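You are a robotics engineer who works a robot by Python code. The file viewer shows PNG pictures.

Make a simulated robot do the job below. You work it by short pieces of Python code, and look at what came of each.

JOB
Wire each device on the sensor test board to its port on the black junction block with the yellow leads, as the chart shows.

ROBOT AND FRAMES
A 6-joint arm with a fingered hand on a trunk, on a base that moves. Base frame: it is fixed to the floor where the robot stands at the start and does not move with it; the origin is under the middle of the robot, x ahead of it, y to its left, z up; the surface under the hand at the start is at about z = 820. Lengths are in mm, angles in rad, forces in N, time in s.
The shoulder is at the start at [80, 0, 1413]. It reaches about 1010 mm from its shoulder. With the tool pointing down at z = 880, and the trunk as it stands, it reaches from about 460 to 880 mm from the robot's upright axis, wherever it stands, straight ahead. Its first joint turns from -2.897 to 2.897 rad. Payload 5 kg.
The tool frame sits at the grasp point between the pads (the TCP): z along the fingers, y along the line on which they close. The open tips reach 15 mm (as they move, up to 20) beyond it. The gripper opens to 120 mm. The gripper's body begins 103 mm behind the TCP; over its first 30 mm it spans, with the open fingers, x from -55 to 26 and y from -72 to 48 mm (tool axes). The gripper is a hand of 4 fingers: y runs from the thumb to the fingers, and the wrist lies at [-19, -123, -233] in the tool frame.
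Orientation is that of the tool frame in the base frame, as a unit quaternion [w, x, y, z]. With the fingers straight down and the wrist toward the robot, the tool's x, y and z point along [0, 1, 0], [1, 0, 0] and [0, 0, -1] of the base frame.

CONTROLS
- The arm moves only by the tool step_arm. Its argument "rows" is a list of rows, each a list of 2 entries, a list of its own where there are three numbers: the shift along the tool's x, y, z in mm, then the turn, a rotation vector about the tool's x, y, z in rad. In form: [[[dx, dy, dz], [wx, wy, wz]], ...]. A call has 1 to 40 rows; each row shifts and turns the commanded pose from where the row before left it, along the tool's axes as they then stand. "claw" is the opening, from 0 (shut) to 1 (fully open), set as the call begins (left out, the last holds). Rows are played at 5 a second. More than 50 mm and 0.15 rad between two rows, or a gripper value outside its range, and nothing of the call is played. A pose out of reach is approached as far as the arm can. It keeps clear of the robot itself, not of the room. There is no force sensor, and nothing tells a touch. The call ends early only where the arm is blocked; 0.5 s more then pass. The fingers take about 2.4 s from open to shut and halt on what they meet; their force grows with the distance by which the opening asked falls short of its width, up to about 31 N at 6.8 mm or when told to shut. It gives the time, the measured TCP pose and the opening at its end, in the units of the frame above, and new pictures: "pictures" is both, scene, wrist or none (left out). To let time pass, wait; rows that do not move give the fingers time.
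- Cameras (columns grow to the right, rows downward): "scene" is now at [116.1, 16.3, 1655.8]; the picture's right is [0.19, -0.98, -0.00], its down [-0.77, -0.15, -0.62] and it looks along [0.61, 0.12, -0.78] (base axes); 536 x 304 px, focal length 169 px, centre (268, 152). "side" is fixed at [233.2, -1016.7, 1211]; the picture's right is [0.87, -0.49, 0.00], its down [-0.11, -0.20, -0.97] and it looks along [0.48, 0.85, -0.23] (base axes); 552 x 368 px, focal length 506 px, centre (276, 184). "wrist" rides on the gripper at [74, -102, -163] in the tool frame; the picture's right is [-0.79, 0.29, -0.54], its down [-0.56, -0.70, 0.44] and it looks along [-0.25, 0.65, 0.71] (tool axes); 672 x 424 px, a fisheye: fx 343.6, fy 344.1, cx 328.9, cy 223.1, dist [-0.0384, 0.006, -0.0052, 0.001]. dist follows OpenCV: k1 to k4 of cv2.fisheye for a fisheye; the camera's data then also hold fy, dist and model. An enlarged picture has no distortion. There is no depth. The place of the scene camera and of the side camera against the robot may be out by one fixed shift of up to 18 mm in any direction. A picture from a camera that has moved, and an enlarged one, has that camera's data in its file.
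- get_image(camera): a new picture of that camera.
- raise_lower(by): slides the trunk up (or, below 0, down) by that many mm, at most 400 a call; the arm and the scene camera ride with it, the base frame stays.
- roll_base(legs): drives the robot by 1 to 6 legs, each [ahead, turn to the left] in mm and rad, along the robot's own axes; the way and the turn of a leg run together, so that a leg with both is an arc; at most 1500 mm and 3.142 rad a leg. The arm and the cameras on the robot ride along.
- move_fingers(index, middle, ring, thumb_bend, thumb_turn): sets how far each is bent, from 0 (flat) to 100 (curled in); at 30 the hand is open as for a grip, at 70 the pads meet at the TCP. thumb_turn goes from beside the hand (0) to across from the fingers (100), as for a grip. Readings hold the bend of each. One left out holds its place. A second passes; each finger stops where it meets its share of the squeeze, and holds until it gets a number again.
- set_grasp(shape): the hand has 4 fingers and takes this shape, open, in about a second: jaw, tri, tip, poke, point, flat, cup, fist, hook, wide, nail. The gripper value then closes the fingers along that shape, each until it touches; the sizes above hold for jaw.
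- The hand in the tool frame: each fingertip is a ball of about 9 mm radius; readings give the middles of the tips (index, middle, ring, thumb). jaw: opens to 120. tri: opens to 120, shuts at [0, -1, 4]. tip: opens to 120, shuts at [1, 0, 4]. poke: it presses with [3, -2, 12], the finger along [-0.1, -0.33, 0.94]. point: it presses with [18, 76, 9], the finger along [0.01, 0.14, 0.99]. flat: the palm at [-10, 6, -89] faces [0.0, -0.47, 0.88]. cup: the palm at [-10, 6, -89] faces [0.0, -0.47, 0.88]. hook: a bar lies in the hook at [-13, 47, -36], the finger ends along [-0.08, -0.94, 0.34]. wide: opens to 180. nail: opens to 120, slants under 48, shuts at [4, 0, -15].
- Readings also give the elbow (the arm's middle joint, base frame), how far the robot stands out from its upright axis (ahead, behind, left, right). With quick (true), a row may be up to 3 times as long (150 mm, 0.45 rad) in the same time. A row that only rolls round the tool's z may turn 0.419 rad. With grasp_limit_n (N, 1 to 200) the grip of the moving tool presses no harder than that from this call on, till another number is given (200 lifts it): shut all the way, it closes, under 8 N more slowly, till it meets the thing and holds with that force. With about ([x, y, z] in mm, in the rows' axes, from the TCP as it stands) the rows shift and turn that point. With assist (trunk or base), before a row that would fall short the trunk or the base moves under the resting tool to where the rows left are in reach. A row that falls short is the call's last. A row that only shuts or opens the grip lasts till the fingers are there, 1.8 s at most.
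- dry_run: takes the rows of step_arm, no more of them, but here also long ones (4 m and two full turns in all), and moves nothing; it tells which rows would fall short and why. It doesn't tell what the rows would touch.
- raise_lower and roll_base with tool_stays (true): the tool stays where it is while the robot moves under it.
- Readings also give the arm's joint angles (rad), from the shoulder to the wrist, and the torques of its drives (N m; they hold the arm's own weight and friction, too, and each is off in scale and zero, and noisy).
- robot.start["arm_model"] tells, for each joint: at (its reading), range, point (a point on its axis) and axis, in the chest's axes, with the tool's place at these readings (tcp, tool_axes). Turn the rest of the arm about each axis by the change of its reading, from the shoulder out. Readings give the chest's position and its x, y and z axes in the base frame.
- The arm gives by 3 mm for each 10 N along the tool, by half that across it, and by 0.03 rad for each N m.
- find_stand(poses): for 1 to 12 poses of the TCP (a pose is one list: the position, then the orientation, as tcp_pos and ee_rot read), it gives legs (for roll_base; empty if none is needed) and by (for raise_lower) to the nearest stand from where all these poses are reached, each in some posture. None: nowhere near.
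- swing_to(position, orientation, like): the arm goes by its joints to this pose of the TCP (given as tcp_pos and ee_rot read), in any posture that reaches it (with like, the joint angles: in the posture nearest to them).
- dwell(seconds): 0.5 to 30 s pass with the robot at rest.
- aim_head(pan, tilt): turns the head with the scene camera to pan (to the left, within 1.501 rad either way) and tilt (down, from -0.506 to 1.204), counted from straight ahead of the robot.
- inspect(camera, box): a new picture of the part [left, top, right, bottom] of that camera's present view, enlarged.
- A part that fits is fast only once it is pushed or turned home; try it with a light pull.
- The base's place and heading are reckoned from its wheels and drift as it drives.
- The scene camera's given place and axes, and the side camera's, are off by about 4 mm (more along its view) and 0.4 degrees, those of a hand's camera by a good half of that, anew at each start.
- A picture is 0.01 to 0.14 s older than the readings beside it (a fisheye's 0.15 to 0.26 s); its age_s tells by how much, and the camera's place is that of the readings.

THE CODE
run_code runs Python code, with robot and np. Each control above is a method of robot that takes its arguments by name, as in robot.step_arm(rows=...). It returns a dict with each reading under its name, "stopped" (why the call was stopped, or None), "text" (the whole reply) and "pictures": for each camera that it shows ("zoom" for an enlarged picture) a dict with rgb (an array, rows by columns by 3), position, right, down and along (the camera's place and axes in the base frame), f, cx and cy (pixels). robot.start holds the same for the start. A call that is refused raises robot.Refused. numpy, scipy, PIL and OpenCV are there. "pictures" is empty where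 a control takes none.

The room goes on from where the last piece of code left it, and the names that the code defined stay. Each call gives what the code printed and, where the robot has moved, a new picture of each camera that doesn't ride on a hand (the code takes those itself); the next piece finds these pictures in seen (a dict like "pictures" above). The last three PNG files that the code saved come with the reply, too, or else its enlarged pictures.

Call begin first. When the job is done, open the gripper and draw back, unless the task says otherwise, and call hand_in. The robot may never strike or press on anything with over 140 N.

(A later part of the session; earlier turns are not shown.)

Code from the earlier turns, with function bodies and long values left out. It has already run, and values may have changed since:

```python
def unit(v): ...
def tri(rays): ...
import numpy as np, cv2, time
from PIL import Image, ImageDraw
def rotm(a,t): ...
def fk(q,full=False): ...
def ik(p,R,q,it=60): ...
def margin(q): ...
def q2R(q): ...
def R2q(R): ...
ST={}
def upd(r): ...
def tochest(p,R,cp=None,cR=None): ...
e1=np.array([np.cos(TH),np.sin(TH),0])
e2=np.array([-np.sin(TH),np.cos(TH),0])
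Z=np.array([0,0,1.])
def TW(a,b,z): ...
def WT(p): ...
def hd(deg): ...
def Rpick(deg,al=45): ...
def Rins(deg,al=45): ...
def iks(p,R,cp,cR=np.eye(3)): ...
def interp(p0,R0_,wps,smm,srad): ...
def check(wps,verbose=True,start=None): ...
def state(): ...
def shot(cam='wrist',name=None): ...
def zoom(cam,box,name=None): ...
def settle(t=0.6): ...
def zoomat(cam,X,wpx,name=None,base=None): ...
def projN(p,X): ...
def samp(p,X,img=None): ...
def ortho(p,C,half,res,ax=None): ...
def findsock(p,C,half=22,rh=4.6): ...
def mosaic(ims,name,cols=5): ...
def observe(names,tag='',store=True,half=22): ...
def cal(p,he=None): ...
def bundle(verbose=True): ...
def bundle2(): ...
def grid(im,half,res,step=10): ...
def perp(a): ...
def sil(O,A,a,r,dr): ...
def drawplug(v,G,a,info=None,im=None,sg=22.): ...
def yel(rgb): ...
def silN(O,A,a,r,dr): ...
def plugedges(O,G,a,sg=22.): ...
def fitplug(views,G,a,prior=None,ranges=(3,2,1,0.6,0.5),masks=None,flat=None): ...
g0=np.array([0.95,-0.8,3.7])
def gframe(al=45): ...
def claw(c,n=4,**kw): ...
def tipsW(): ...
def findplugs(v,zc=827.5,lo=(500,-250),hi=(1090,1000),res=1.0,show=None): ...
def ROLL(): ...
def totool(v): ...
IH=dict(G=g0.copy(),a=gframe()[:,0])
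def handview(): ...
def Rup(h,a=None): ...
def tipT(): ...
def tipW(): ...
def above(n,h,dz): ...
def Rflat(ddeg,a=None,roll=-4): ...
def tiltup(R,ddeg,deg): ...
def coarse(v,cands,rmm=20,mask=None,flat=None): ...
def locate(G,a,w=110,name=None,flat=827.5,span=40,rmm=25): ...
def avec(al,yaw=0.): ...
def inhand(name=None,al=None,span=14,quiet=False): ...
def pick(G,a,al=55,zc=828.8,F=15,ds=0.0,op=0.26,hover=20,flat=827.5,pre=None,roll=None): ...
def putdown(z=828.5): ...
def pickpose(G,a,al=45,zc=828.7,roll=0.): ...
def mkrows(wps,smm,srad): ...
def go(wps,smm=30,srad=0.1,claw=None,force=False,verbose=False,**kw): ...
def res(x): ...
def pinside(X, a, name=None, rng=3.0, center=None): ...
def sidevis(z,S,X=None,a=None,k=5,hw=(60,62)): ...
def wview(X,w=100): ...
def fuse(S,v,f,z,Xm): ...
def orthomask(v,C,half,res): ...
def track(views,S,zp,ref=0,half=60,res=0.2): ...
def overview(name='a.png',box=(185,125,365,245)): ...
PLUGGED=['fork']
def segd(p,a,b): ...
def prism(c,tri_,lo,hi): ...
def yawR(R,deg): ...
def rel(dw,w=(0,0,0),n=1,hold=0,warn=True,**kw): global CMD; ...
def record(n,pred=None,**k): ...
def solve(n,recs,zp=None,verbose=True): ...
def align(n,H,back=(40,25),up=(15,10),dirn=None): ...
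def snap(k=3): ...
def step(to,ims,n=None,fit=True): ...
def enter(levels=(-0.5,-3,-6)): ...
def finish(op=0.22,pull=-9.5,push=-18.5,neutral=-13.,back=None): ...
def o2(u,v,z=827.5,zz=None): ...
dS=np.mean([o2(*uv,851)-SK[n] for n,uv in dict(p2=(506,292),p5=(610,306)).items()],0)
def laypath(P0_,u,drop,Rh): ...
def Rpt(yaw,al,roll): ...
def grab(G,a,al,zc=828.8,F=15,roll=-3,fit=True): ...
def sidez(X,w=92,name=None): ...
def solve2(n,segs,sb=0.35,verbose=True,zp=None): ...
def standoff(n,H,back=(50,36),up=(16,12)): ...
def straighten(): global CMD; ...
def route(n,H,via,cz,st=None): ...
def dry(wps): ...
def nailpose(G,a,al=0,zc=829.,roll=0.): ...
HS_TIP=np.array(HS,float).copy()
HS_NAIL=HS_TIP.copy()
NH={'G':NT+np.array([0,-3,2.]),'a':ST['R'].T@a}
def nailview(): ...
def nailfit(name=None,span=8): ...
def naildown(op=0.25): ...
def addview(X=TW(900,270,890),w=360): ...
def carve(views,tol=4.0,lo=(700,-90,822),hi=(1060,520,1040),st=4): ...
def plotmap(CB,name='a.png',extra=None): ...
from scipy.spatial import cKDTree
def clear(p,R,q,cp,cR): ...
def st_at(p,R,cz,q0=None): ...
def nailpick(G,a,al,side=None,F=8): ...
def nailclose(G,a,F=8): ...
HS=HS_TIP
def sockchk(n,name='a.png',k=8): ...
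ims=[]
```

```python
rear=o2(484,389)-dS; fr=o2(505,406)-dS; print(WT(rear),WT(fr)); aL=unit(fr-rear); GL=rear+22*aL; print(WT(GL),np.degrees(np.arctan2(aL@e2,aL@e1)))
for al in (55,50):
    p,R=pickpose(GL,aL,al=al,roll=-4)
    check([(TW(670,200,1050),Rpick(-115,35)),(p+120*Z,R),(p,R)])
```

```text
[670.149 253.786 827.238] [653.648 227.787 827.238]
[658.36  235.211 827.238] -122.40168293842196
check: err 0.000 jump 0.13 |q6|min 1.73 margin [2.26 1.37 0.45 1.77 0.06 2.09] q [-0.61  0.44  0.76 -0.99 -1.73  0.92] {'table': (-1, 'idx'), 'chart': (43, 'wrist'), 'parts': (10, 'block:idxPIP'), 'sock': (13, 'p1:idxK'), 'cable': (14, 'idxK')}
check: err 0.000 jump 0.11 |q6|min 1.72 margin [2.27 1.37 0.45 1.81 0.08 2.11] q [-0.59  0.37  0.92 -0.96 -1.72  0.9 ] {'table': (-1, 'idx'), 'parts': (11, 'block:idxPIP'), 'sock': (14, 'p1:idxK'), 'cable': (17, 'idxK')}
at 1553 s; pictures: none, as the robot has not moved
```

```python
p,R=pickpose(GL,aL,al=53,roll=-4)
go([(TW(670,200,1050),Rpick(-115,35)),(p+130*Z-15*e1,R),(p+55*Z-15*e1,R)],claw=0.21,verbose=True); settle(0.8)
G,a,im,inf=locate(GL,aL,name='a.png'); 
p,R=pickpose(G,a,al=53,roll=-4); check([(p+20*Z,R),(p,R)])
Image.fromarray(shot('wrist')['rgb']).save('b.png'); sidez(TW(710,240,880),w=110,name='c.png');
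```

```text
check: err 0.000 jump 0.12 |q6|min 1.84 margin [2.24 1.37 0.45 1.77 0.03 2.28] q [-0.62  0.31  1.16 -1.02 -1.86  0.72] {'table': (54, 'idx'), 'parts': (55, 'block:idxPIP'), 'sock': (49, 'p1:idxK'), 'cable': (32, 'idxK')}
plug [658.5 234.7 828.8] dir -121.2 sc 80 [10, 10, 18, 18, 21, 8] 0.04
check: err 0.000 jump 0.11 |q6|min 1.72 margin [2.25 1.49 0.82 1.85 0.2  2.11] q [-0.61  0.4   0.86 -0.99 -1.72  0.89] {'table': (-1, 'idx'), 'chart': (54, 'wrist'), 'parts': (11, 'block:idxPIP'), 'sock': (15, 'p1:idxK'), 'cable': (16, 'idxK')}
at 1557 s; pictures: scene, side, a.png, b.png, c.png
```

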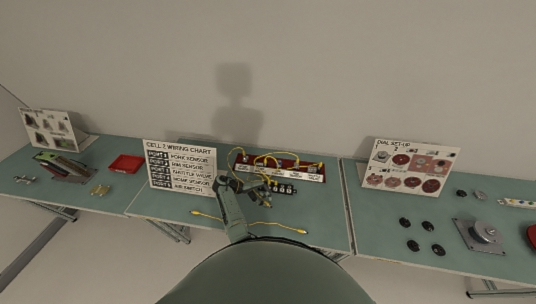

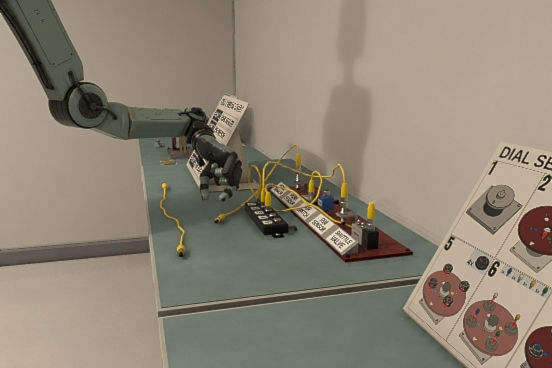

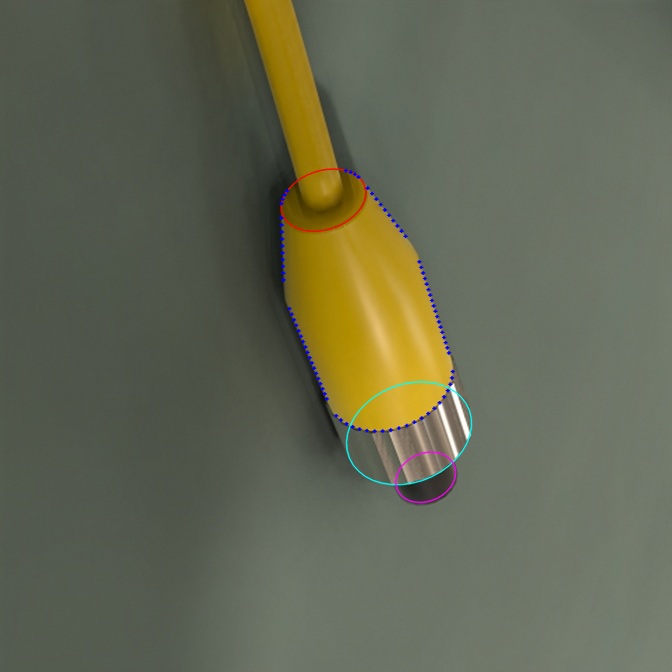

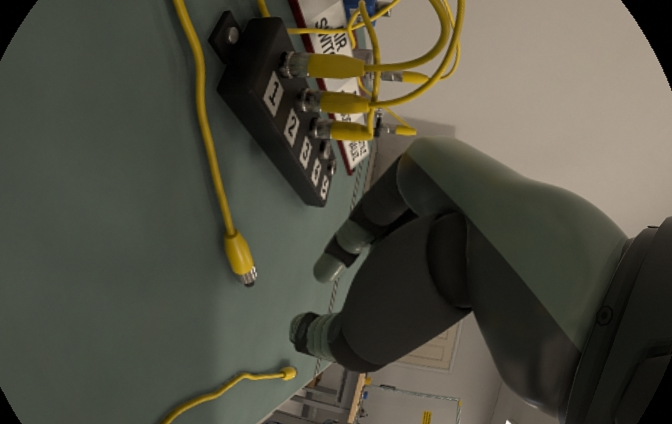

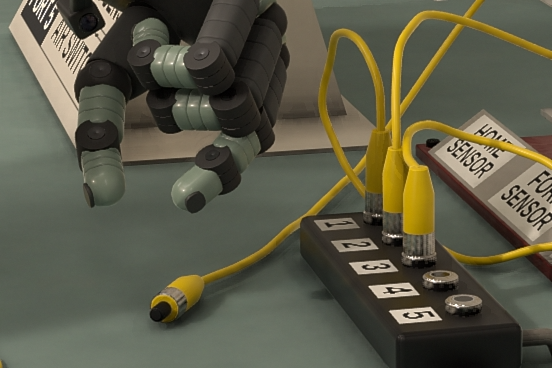

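```python
ims=pick(G,a,al=54,op=0.21)
mosaic([cv2.resize(i,(450,450)) for i in ims],'a.png',3); state(); sidez(TW(710,240,880),w=110,name='c.png');
```

```text
plug [660.2 236.3 827.3] dir -120.9 sc 81 [10, 10, 18, 18, 21, 8] 0.032
down [[678.5, 226.5, 829.3], [638.7, 249.6, 830.9]] [0.04, 18.62, 1.12, 6.39, -0.93, -0.81, 0.15]
inhand G [ 2.95 -2.27  6.07] rel g0 (along,y,up) [ 0.8 -1.2 -3.1] alpha 53.8 yaw -1.9 [10, 10, 10, 10, 0, 8] 0.019 open 6.8
inhand G [ 3.23 -1.28  6.07] rel g0 (along,y,up) [ 0.6 -0.2 -3.3] alpha 53.8 yaw -4.4 [10, 10, 11, 12, 0, 8] 0.019 open 8.3
t 1567.9 TCP(table) [660.4 238.3 842.7] open 8.3 q [-0.611  0.391  0.897 -1.002 -1.744  0.845] chest z 1488.4 tips [2.1, 14.6, 5.1] [1.4, -15.0, 3.4]
at 1568 s; pictures: scene, side, a.png, c.png
```

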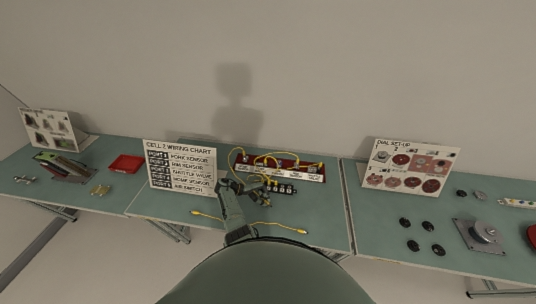

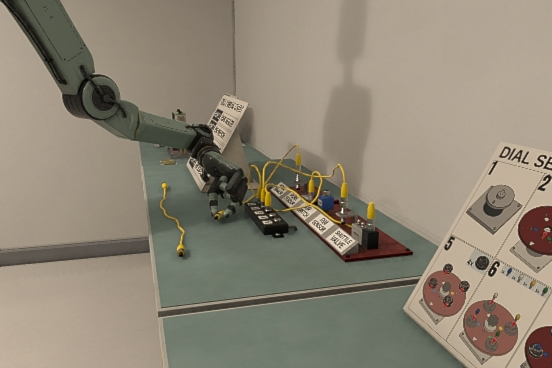

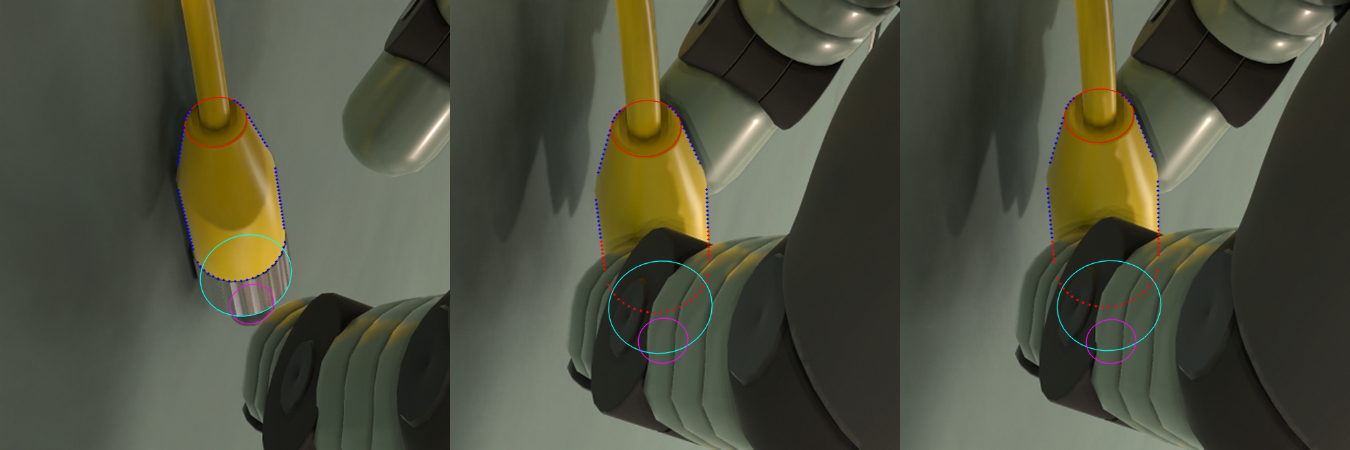

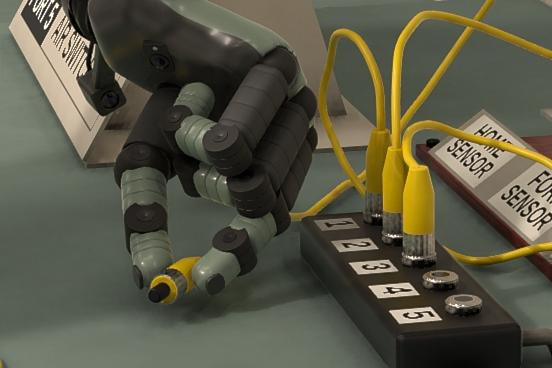

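```python
H=62; R=ST['R'].copy()
p,Rp=above('p4',H,50); p0,_=above('p4',H,0)
wps=[(TW(645,215,900),R),(TW(660,165,965),Rpick(-112,12)),(TW(700,130,975),Rins(70,65)),(p-40*hd(H),Rp)]
check(wps+[(p0+3*Z,Rp),(p0-14*Z,Rp)])
go(wps[:2],smm=10,srad=0.05); settle(0.5); inhand(span=4)
go(wps[2:3],smm=10,srad=0.05); settle(0.5); inhand(span=4)
p,Rp=above('p4',H,50); go((p-40*hd(H),Rp),smm=8,srad=0.04); settle(0.8); inhand(span=4)
SC=overview('a.png'); Image.fromarray(shot('wrist')['rgb']).save('b.png'); state()
```

```text
check: err 0.000 jump 0.12 |q6|min 0.64 margin [2.26 1.07 0.45 1.81 0.16 2.21] q [ 0.17 -0.06  1.61  0.32 -0.64  0.42] {'table': (24, 'idx'), 'parts': (9, 'block:thb'), 'sock': (9, 'p4:thb'), 'cable': (19, 'thb')}
inhand G [ 2.84 -1.3   6.26] rel g0 (along,y,up) [ 0.9 -0.2 -3.1] alpha 51.8 yaw -3.6 [10, 10, 12, 10, 0, 8] 0.026 open 7.5
inhand G [ 3.25 -1.16  6.06] rel g0 (along,y,up) [ 0.4 -0.1 -3.3] alpha 51.5 yaw -4.1 [9, 10, 12, 11, 0, 8] 0.015 open 6.1
inhand G [ 3.36 -1.02  6.49] rel g0 (along,y,up) [ 0.7  0.1 -3.6] alpha 51.5 yaw -5.4 [9, 10, 12, 12, 0, 8] 0.022 open 6.1
t 1580.0 TCP(table) [752.6 121.5 935.4] open 6.1 q [ 0.305 -0.087  1.813  0.436 -0.846  0.321] chest z 1488.4 tips [1.9, 13.4, 6.3] [1.6, -13.8, 3.4]
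at 1580 s; pictures: scene, side, a.png, b.png
```

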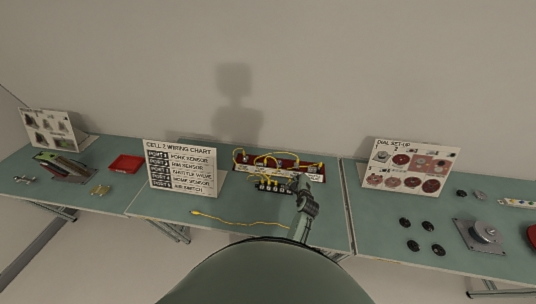

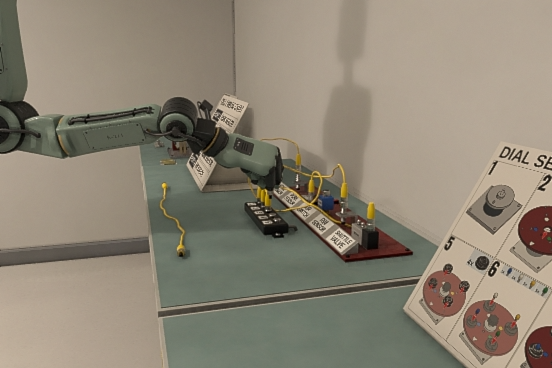

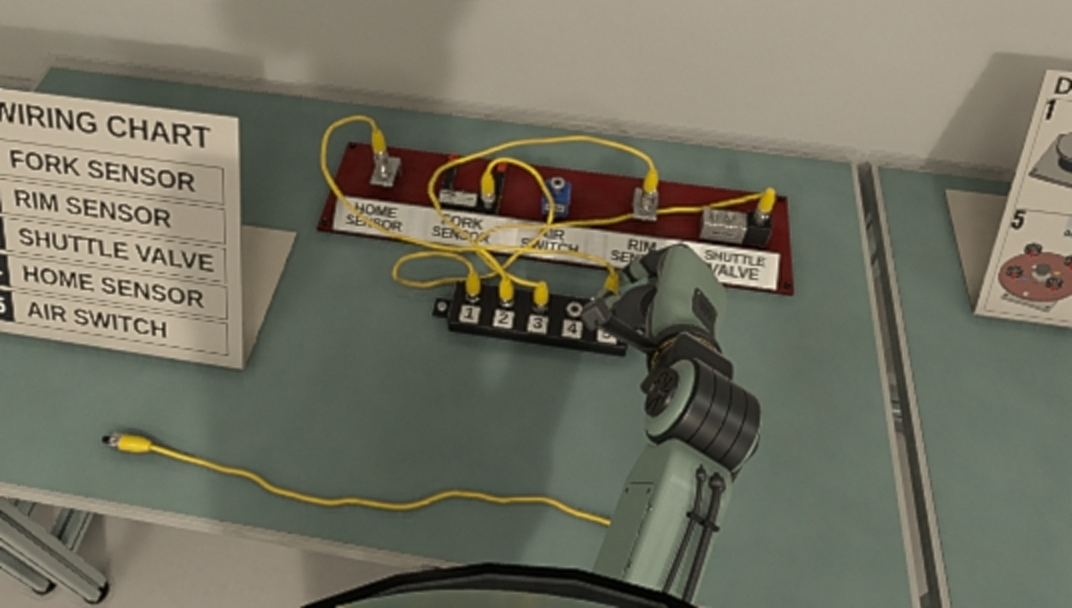

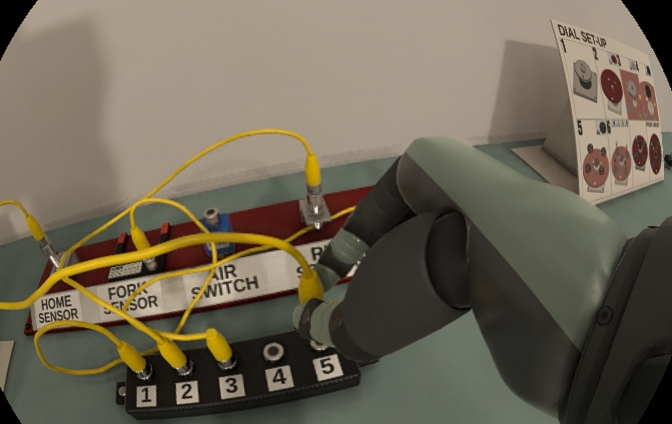

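```python
BIAS=np.array([0.25,0.8,0.45])
align('p4',62)
```

```text
0 tip-S [-17.37 -36.64  14.6 ] cmd [-16.8 -37.1  14.3] sock True side 0.60 res 0.09 feat 28 al 51.4 [9, 10, 12, 12, 0, 8] dtip [ 0.3 -0.3  0.1] axis [0.002 0.001]
1 tip-S [-10.22 -23.64   9.51] cmd [ -9.8 -23.9   9.3] sock True side 0.60 res 0.14 feat 28 al 51.1 [10, 10, 12, 11, 0, 8] dtip [-0.1  0.1 -0.1] axis [ 0.01  -0.009]
2 tip-S [ 0.4  -0.38  3.35] cmd [ 0.4 -0.4  3.3] sock False side 0.79 res 0.06 feat 17 al 51.1 [10, 10, 12, 11, 0, 8] dtip [-0.1  0.2  0. ] axis [ 0.009 -0.011]
  bias [0.28 0.96 0.49] depth 0.77 cost/obs 0.20
at 1587 s; pictures: scene, side, a.png
```

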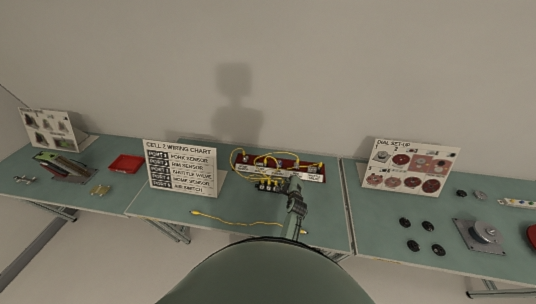

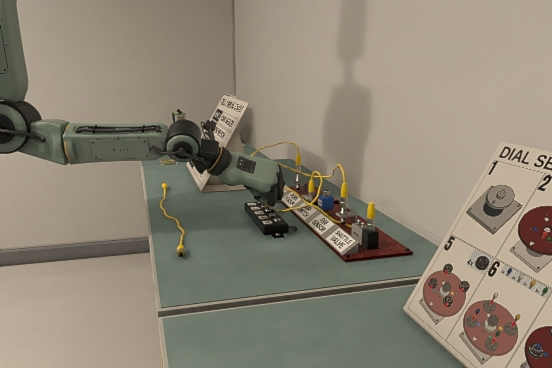

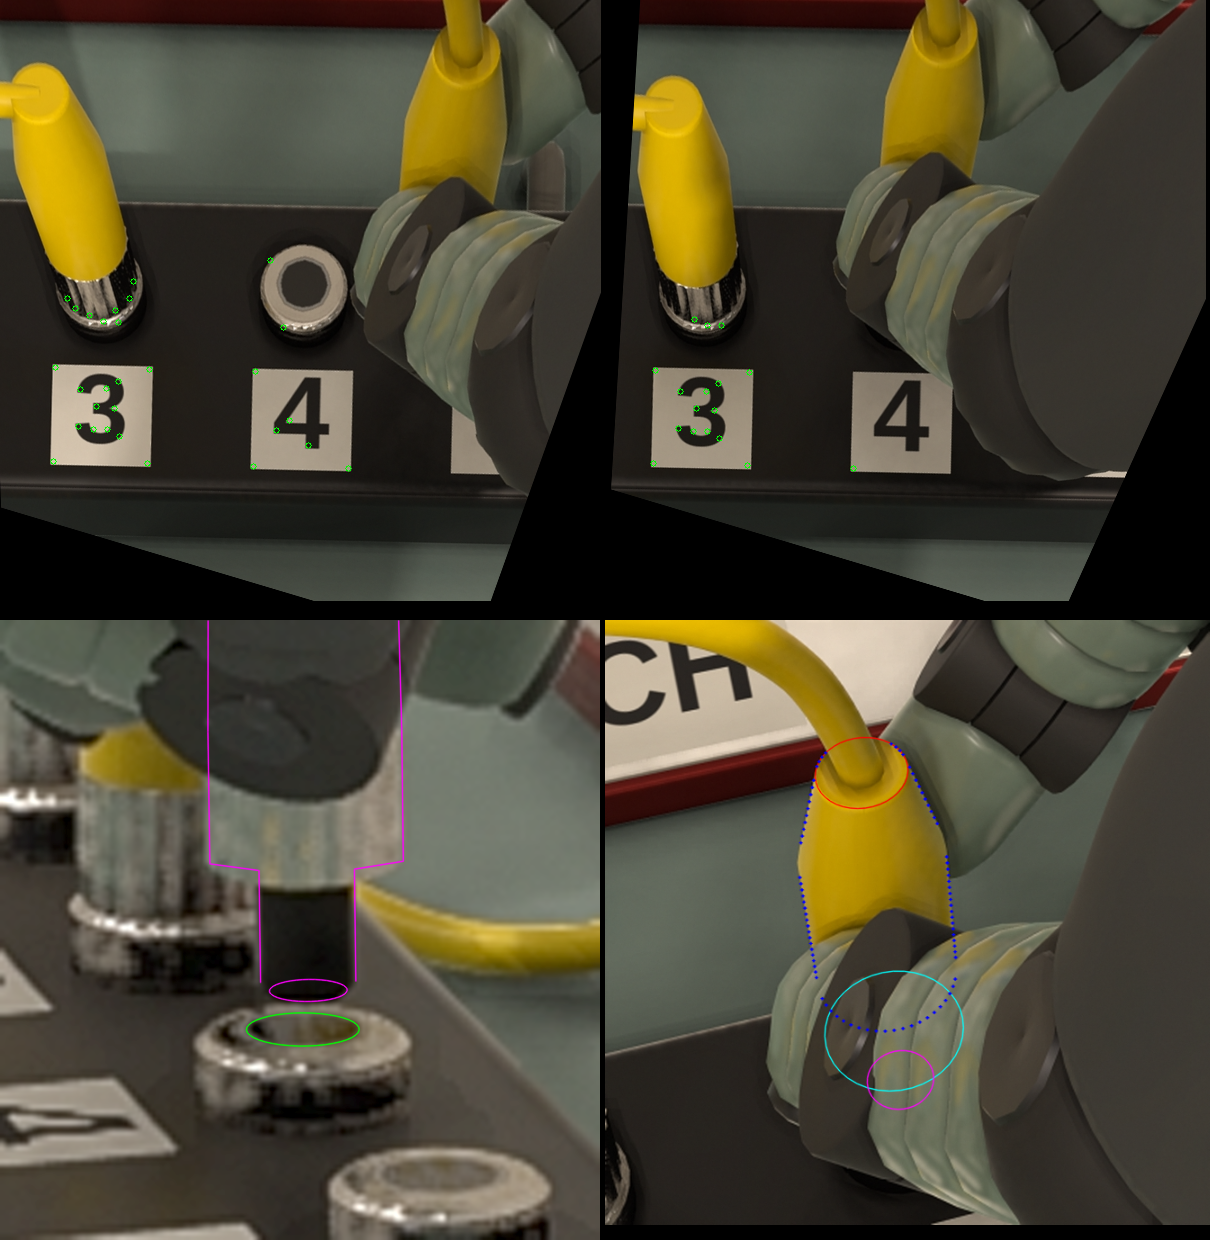

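```python
enter()
```

```text
cmd -0.5 dz read -0.2 tq [-1.3  0.3 -0.4] ih [ 0.8  0.2 -3.5] al 51.3 yaw -4.4
cmd -3.0 dz read -2.6 tq [-1.  -0.1 -0.4] ih [-0.4  0.2 -4.1] al 51.0 yaw -3.2
cmd -6.0 dz read -4.4 tq [-2.4 -1.8 -0.9] ih [-0.5  0.5 -3.9] al 50.5 yaw -6.1
at 1592 s; pictures: scene, side, a.png
```

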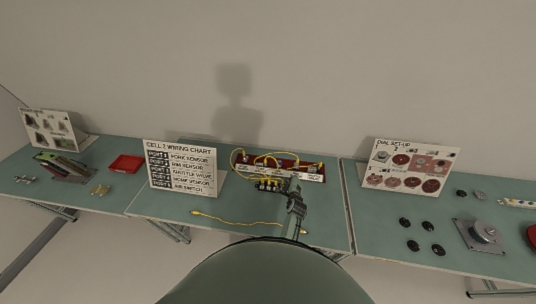

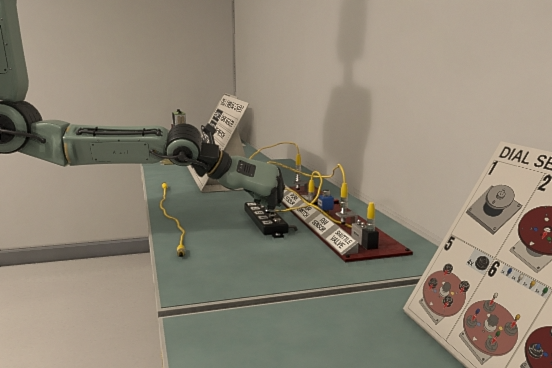

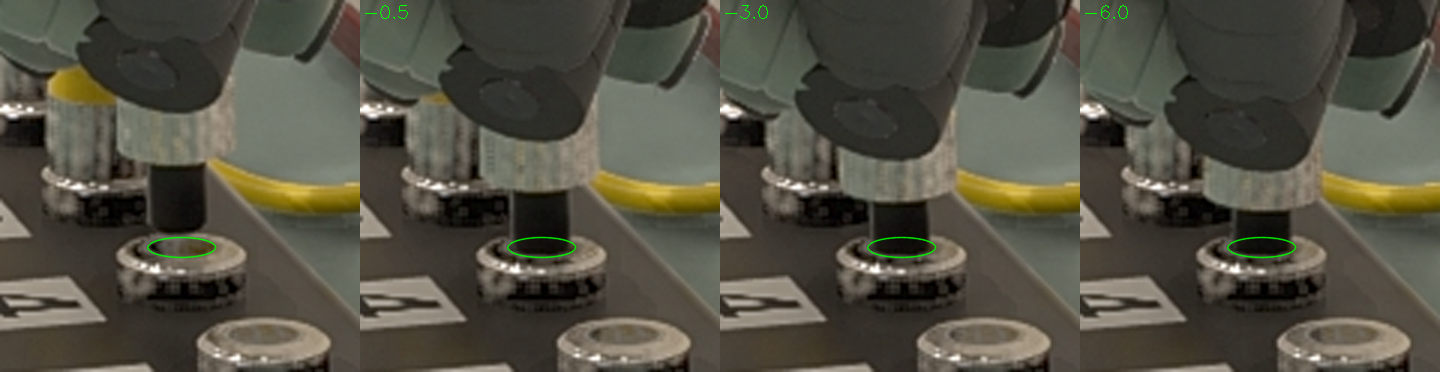

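```python
ims=[]
for l in (-10,-14,-17.5,-20.5):
    step(l,ims)
    if IH['al']<42: break
mosaic(ims,'a.png',4)
```

```text
cmd -10.0 dz read -6.5 tq [-3.1 -3.4 -1.3] ih [-1.2  0.3 -4.3] al 51.1 yaw -5.3
cmd -14.0 dz read -7.7 tq [-5.2 -5.2 -1.9] ih [-1.5  0.4 -4.3] al 49.9 yaw -6.2
cmd -17.5 dz read -12.7 tq [-4.4 -5.4 -1.9] ih [-1.6  0.4 -4.3] al 50.2 yaw -6.0
cmd -20.5 dz read -13.1 tq [-6.2 -6.4 -2.7] ih [-2.   0.4 -4.4] al 50.4 yaw -6.1
at 1598 s; pictures: scene, side, a.png
```

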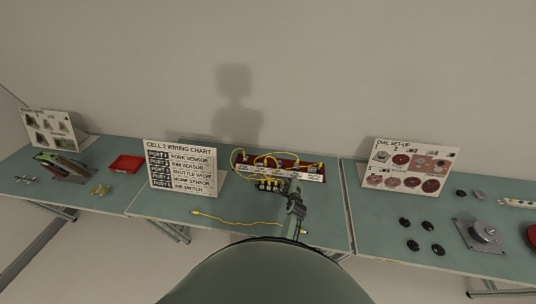

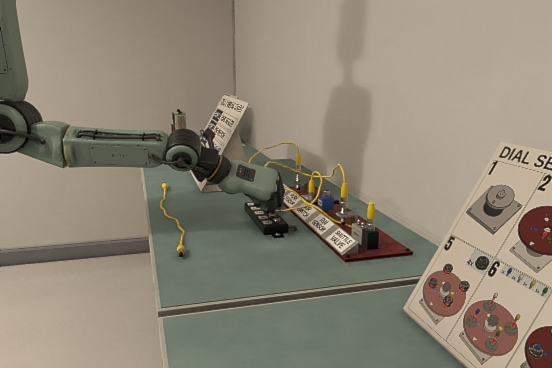

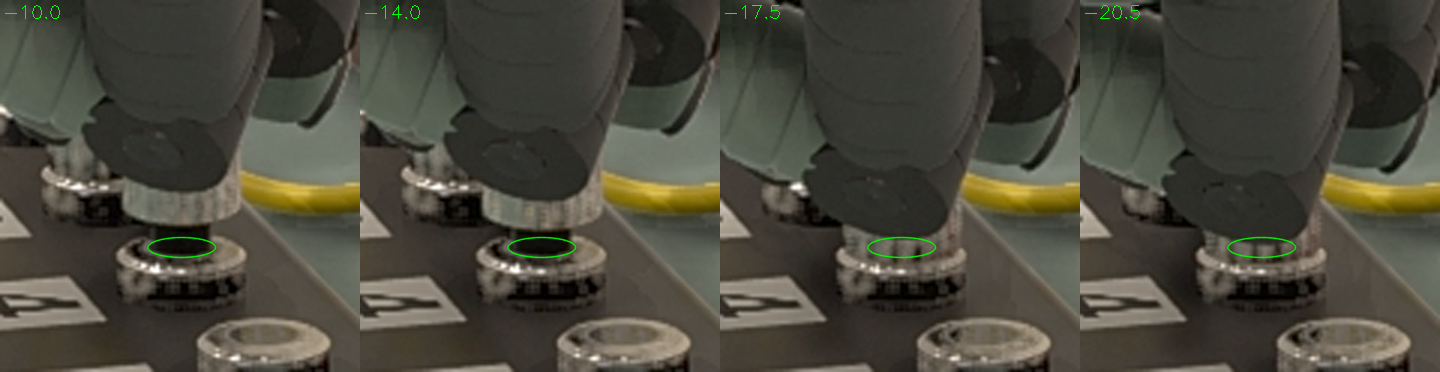

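```python
finish(pull=-9.5,push=-20,neutral=-13.5)
Image.open('a.png').save('b.png')
rel(100*Z,n=6)
go((TW(780,60,1080),Rpick(-90,0)),verbose=True)
upd(robot.raise_lower(by=1380-ST['cp'][2],tool_stays=True))
VW=[]
for P,R in [(TW(780,40,1080),Rpick(-90,0)),(TW(880,0,1100),Rpick(-90,0)),(TW(960,20,1100),Rpick(-90,0)),(TW(930,130,1100),Rpick(-90,10)),(TW(790,150,1080),Rpick(-90,0))]:
    go((P,R)); addview(TW(880,210,900))
go((TW(760,-60,1100),Rpick(-90,0)))
sv=sidez(TW(880,200,900),w=170)
g_,yes,no=carve(VW+[sv],tol=3.0)
CB=g_[(yes>=5)&(no<=1)&((no==0)|(yes>=5))]; print(len(CB))
IH.update(G=g0+gframe(52)@np.array([-1,-1,-3.8]),a=avec(52),al=52)
p,R=above('air',30,-10)
plotmap(CB,extra=[(WT(p+R@s[:3]),s[3]) for s in HS[:11]]); SC=overview('c.png')
```

```text
cmd -9.5 dz read -10.0 tq [1.5 1.1 0.3] ih [ 0.3  0.4 -3.8] al 49.9 yaw -3.6
cmd -20.0 dz read -13.7 tq [-3.9 -4.9 -1.8] ih [-2.6  0.4 -5.1] al 48.7 yaw -5.4
cmd -13.5 dz read -12.2 tq [-0.3 -0.5 -0.4] ih [-2.6  0.4 -5.1] al 48.7 yaw -5.4
check: err 0.000 jump 0.06 |q6|min 1.20 margin [2.5  1.14 0.47 2.48 0.34 2.64] q [ 0.27  0.35  1.94  0.17 -1.66 -0.22] {}
6917
at 1631 s; pictures: scene, side, b.png, a.png, c.png
```

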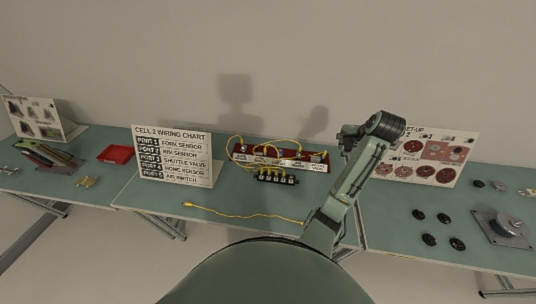

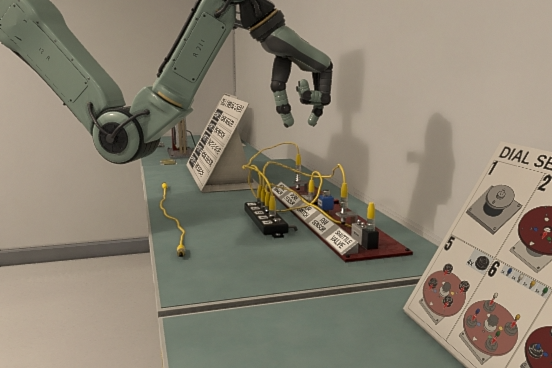

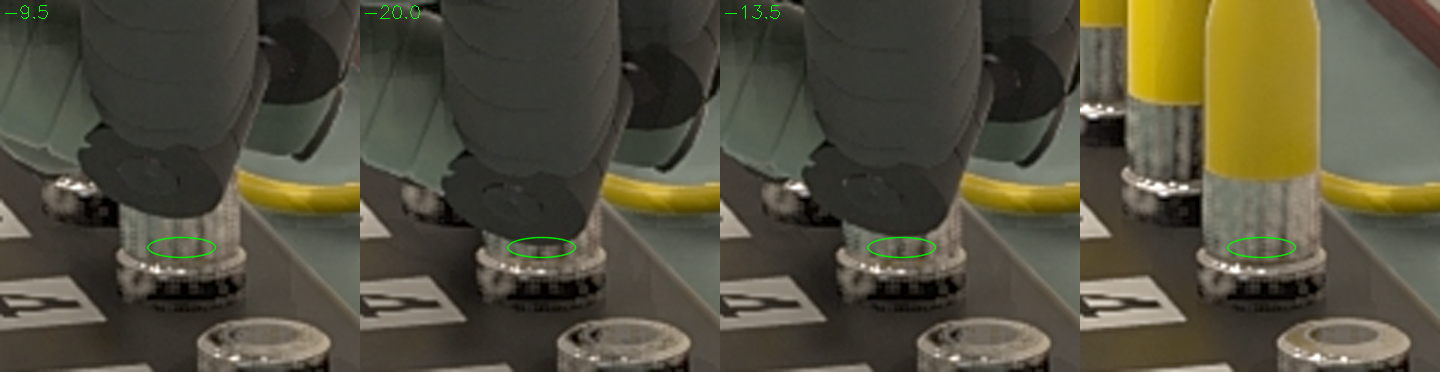

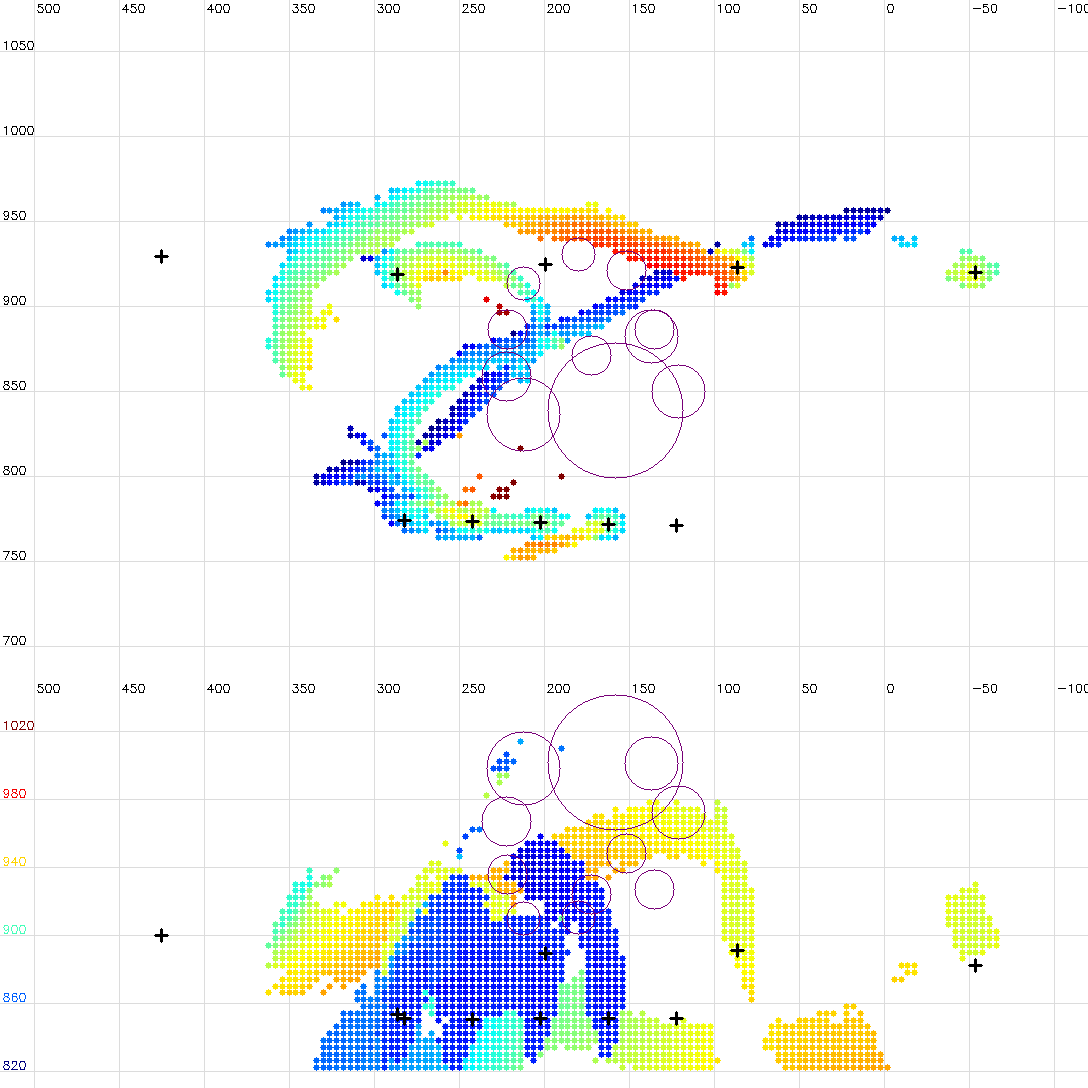

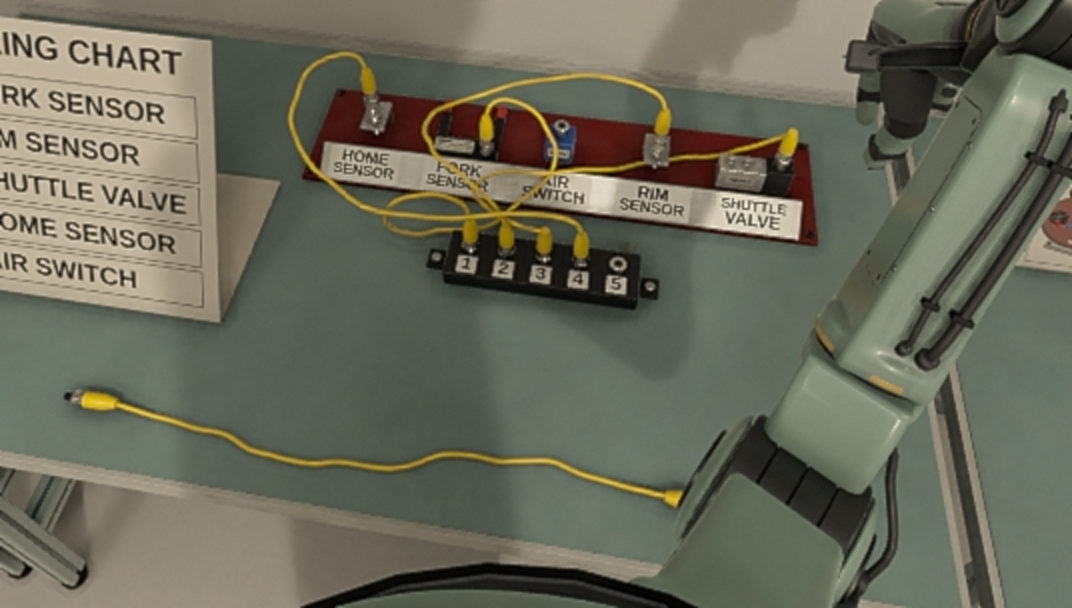

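```python
CAB=CB[(CB[:,2]<980)&~((CB[:,2]>960)&(CB[:,0]<910)&(CB[:,1]>180))]
CAB=np.vstack([g_[(yes>=5)&(no==0)&(g_[:,2]<980)],np.linspace([925,115,975],[948,185,952],12),np.linspace([770,162,900],[755,215,952],12),np.linspace([755,215,952],[775,380,945],30),np.linspace([775,380,945],[880,480,950],30)]); CT=cKDTree(CAB)
upd(robot.raise_lower(by=1490-ST['cp'][2],tool_stays=True))
go((TW(650,-20,1020),Rpick(-95,-25)),verbose=True)
upd(robot.set_grasp(shape='nail')); HS=HS_NAIL; claw(0.25,n=10,grasp_limit_n=5)
rear=o2(668,496,zz=SC)-dS; print(WT(rear)); aB=hd(-100); GB=rear+22*aB
G,a,im=nailpick(GB,aB,-20)
Image.fromarray(zoomat('wrist',G,170,None,cal(shot('wrist')))['rgb']).save('a.png'); sidez(G+20*Z,w=70,name='b.png');
```

```text
check: err 0.000 jump 0.05 |q6|min 1.71 margin [2.09 1.31 0.64 2.15 0.29 2.62] q [ 0.77  0.15  1.92  0.71 -1.71 -0.31] {}
[542.607  63.026 827.238]
plug [541.6  44.2 826.7] dir -97.0 sc 77 [10, 10, 18, 18, 21, 8] 0.062
[[566.9, 42.1, 835.8], [516.6, 46.7, 837.1]]
0 [[566.6, 40.7, 832.2], [516.3, 45.4, 833.5]] [ 0.7 -0.3 -0.6  0.4  0.1 -0.   0.1]
1 [[567.7, 41.1, 831.0], [517.4, 45.8, 832.3]] [ 0.1 -0.8  0.1 -0.6  0.1 -0.   0.1]
2 [[566.1, 40.7, 830.6], [515.8, 45.5, 831.9]] [-0.1 -0.2 -0.7 -1.7 -0.3 -0.2  0. ]
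at 1651 s; pictures: scene, side, a.png, b.png
```

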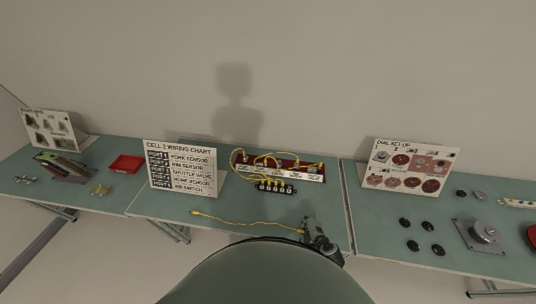

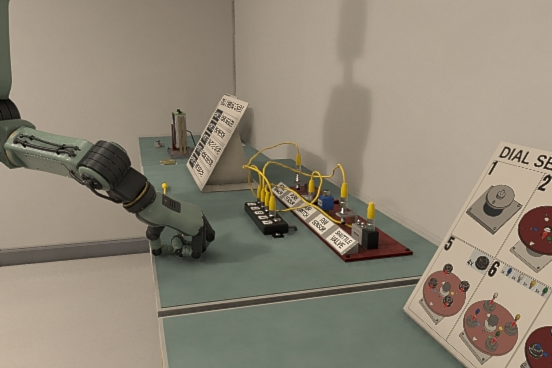

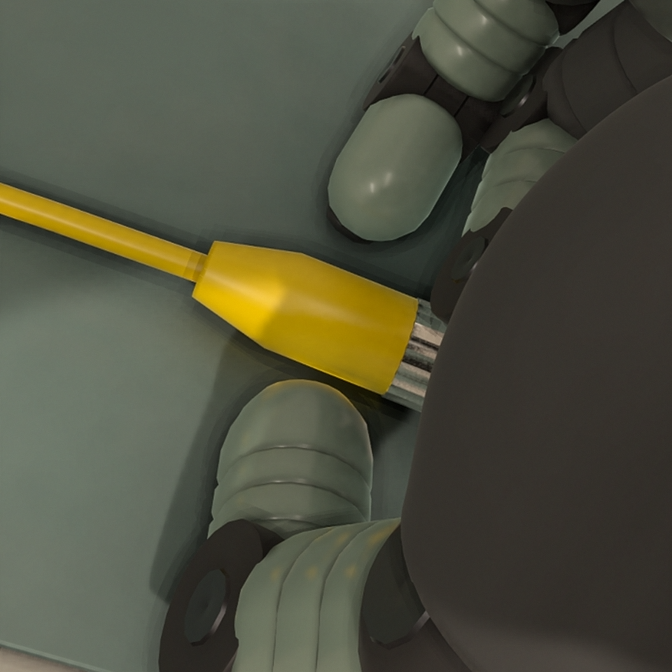

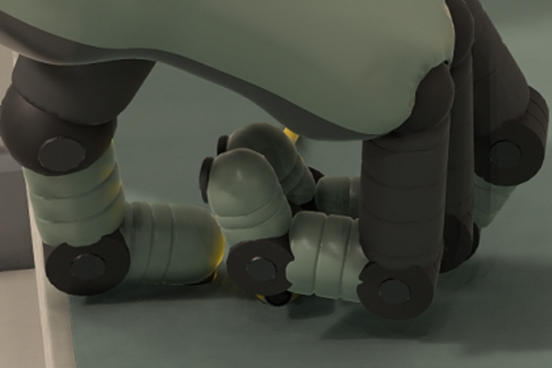

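```python
nailclose(G,a)
go([(TW(600,10,835),Rpick(-95,-20)),(TW(660,-45,835),Rpick(-95,-20)),(TW(640,-75,832),Rpick(-96,-20))],smm=7,verbose=True); settle(0.5); nailfit()
Gw=ST['p']+ST['R']@NH['G']; naildown()
rel(70*Z,n=4)
upd(robot.set_grasp(shape='tip')); HS=HS_TIP; claw(0.26,n=8,grasp_limit_n=6)
p,R=pickpose(Gw,hd(-92),al=55,roll=-4)
go([(p+130*Z,R),(p+60*Z,R)],verbose=True); settle(0.8)
G,a,im,inf=locate(Gw,hd(-92),name='a.png'); SC=overview('b.png')
p,R=pickpose(G,a,al=55,roll=-4); check([(p,R)])
```

```text
nail G [  3.   -3.1 -11.5] alpha -19.9 yaw 2.2 [10, 10, 18, 1, 18, 8] 0.049 open 8.0 [[5.2, 11.4, -13.9], [3.8, -19.8, -15.7]]
nail G [  3.   -3.2 -11.5] alpha -20.0 yaw 2.1 [10, 10, 17, 1, 18, 8] 0.048 open 8.0 [[5.2, 11.4, -13.9], [3.8, -19.8, -15.7]]
[[552.9, 42.7, 839.2], [521.7, 44.6, 840.5]]
check: err 0.000 jump 0.05 |q6|min 1.27 margin [2.02 0.95 0.81 2.18 0.71 2.26] q [ 0.84  0.14  1.4   0.69 -1.29 -0.74] {'table': (12, 'idx')}
nail G [  2.8  -2.6 -11.5] alpha -20.0 yaw 4.0 [10, 10, 18, 0, 20, 8] 0.042 open 8.0 [[5.2, 11.4, -13.9], [3.2, -18.3, -16.9]]
check: err 0.000 jump 0.12 |q6|min 0.76 margin [2.05 0.96 0.52 1.99 0.48 2.4 ] q [ 0.19 -0.19  1.75 -0.87 -0.76 -0.13] {'table': (59, 'idx')}
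plug [639.3 -76.4 828.1] dir -89.1 sc 78 [10, 10, 18, 18, 21, 8] 0.04
check: err 0.000 jump 0.07 |q6|min 0.59 margin [2.64 0.96 0.87 1.86 1.3  2.92] q [ 0.22 -0.17  1.56 -1.   -0.59  0.02] {'table': (-1, 'idx')}
at 1682 s; pictures: scene, side, a.png, b.png
```

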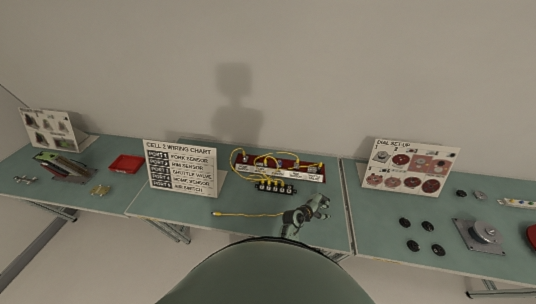

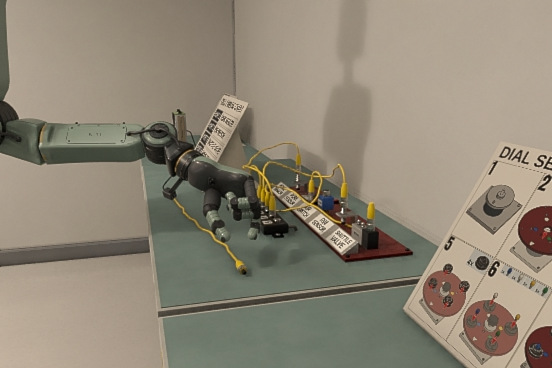

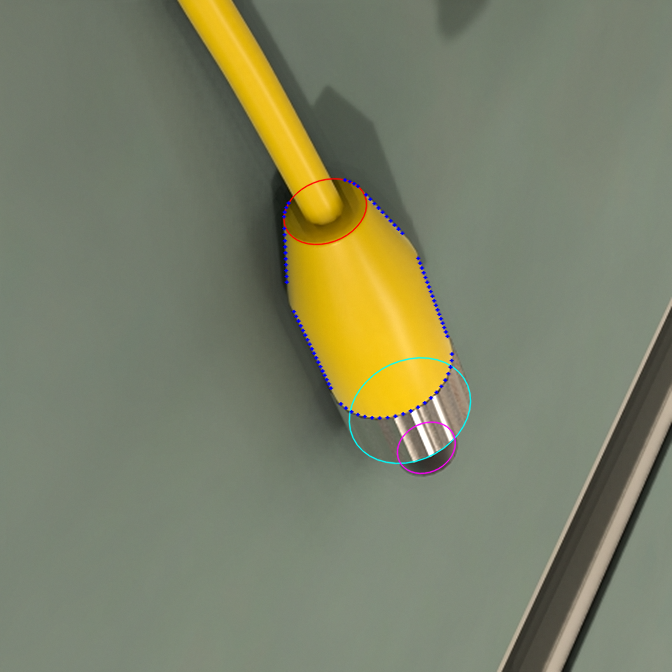

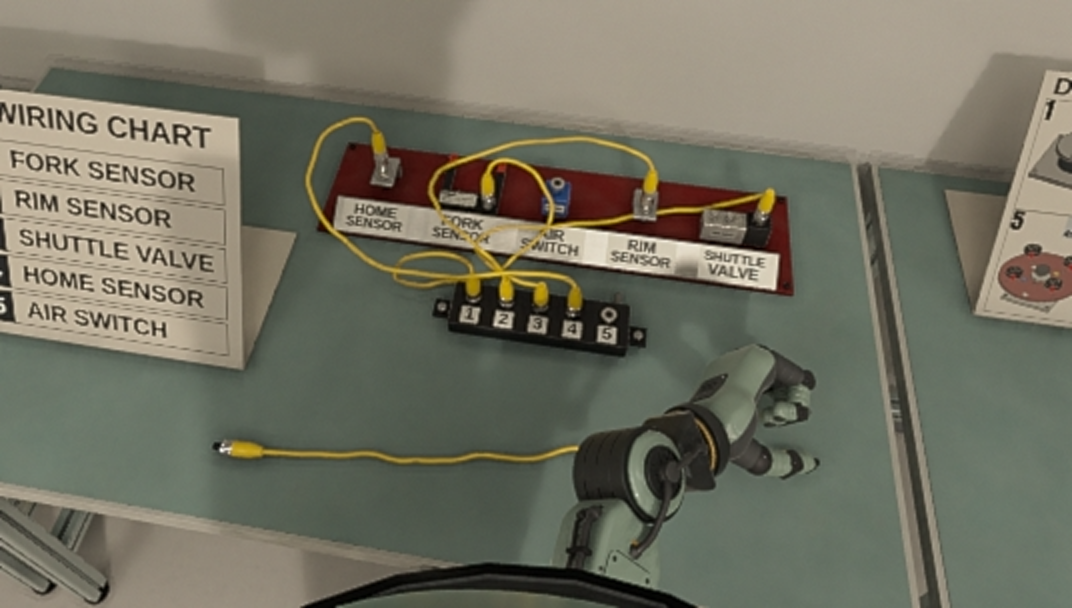

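```python
ims=pick(G,a,al=56)
mosaic([cv2.resize(i,(450,450)) for i in ims],'a.png',3); state()
```

```text
plug [638.2 -75.5 827.9] dir -89.0 sc 80 [10, 10, 18, 18, 21, 8] 0.028
down [[664.7, -74.8, 829.3], [614.8, -77.1, 829.9]] [0.27, 7.8, 0.99, 9.31, -0.71, 0.73, 0.07]
inhand G [ 3.92 -3.32  5.  ] rel g0 (along,y,up) [-0.6 -2.3 -3.4] alpha 55.3 yaw -0.7 [10, 10, 9, 11, 0, 8] 0.021 open 9.8
inhand G [ 4.27 -3.49  5.54] rel g0 (along,y,up) [-0.3 -2.4 -4. ] alpha 55.5 yaw 0.1 [10, 10, 9, 11, 0, 8] 0.018 open 6.4
t 1693.6 TCP(table) [639.2 -72.4 845.1] open 6.4 q [ 0.206 -0.185  1.593 -1.002 -0.614  0.007] chest z 1489.0 tips [2.2, 11.9, 5.8] [1.4, -17.3, 4.2]
at 1694 s; pictures: scene, side, a.png
```

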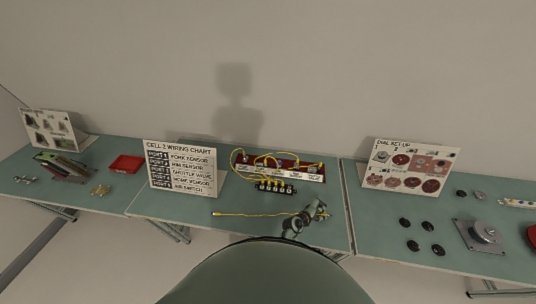

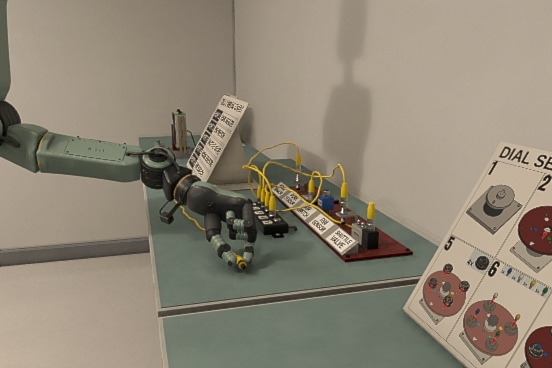

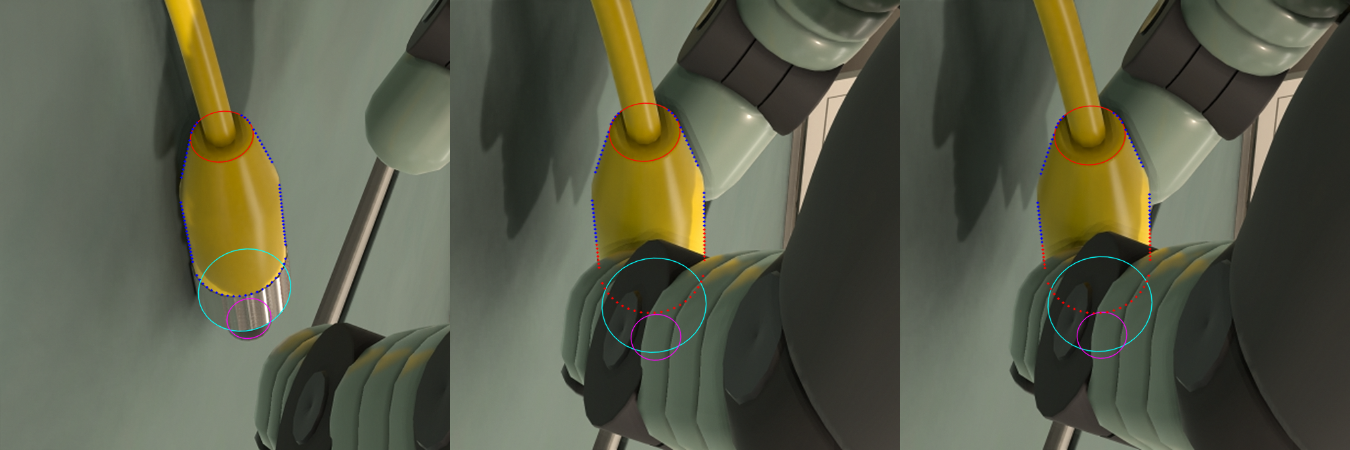

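```python
Gw=ST['p']+ST['R']@IH['G']; aw=ST['R']@IH['a']; putdown(); settle(0.5)
G,a,im,inf=locate(Gw,unit(aw*[1,1,0]),span=16)
ims=pick(G,a,al=56,zc=828.3,op=0.23)
mosaic([cv2.resize(i,(450,450)) for i in ims],'a.png',3); state()
```

```text
plug [638.8 -75.7 827.6] dir -86.5 sc 78 [10, 10, 18, 18, 21, 8] 0.041
plug [638.5 -74.9 827.8] dir -86.4 sc 79 [10, 9, 18, 18, 21, 8] 0.027
down [[659.0, -71.9, 828.0], [620.9, -74.8, 831.0]] [0.32, 5.49, 1.07, 8.62, -0.32, 0.45, 0.06]
inhand G [ 2.97 -1.22  6.39] rel g0 (along,y,up) [ 1.1 -0.1 -3.2] alpha 55.1 yaw -0.5 [10, 10, 11, 12, 0, 8] 0.019 open 19.0
inhand G [ 2.72 -0.86  6.74] rel g0 (along,y,up) [ 1.5  0.2 -3.2] alpha 54.8 yaw 0.2 [10, 10, 12, 12, 0, 8] 0.02 open 15.6
t 1711.9 TCP(table) [639.5 -71.9 842.7] open 15.6 q [ 0.236 -0.199  1.606 -0.942 -0.552 -0.073] chest z 1489.0 tips [1.9, 14.1, 4.0] [0.1, -14.9, 3.0]
at 1712 s; pictures: scene, side, a.png
```

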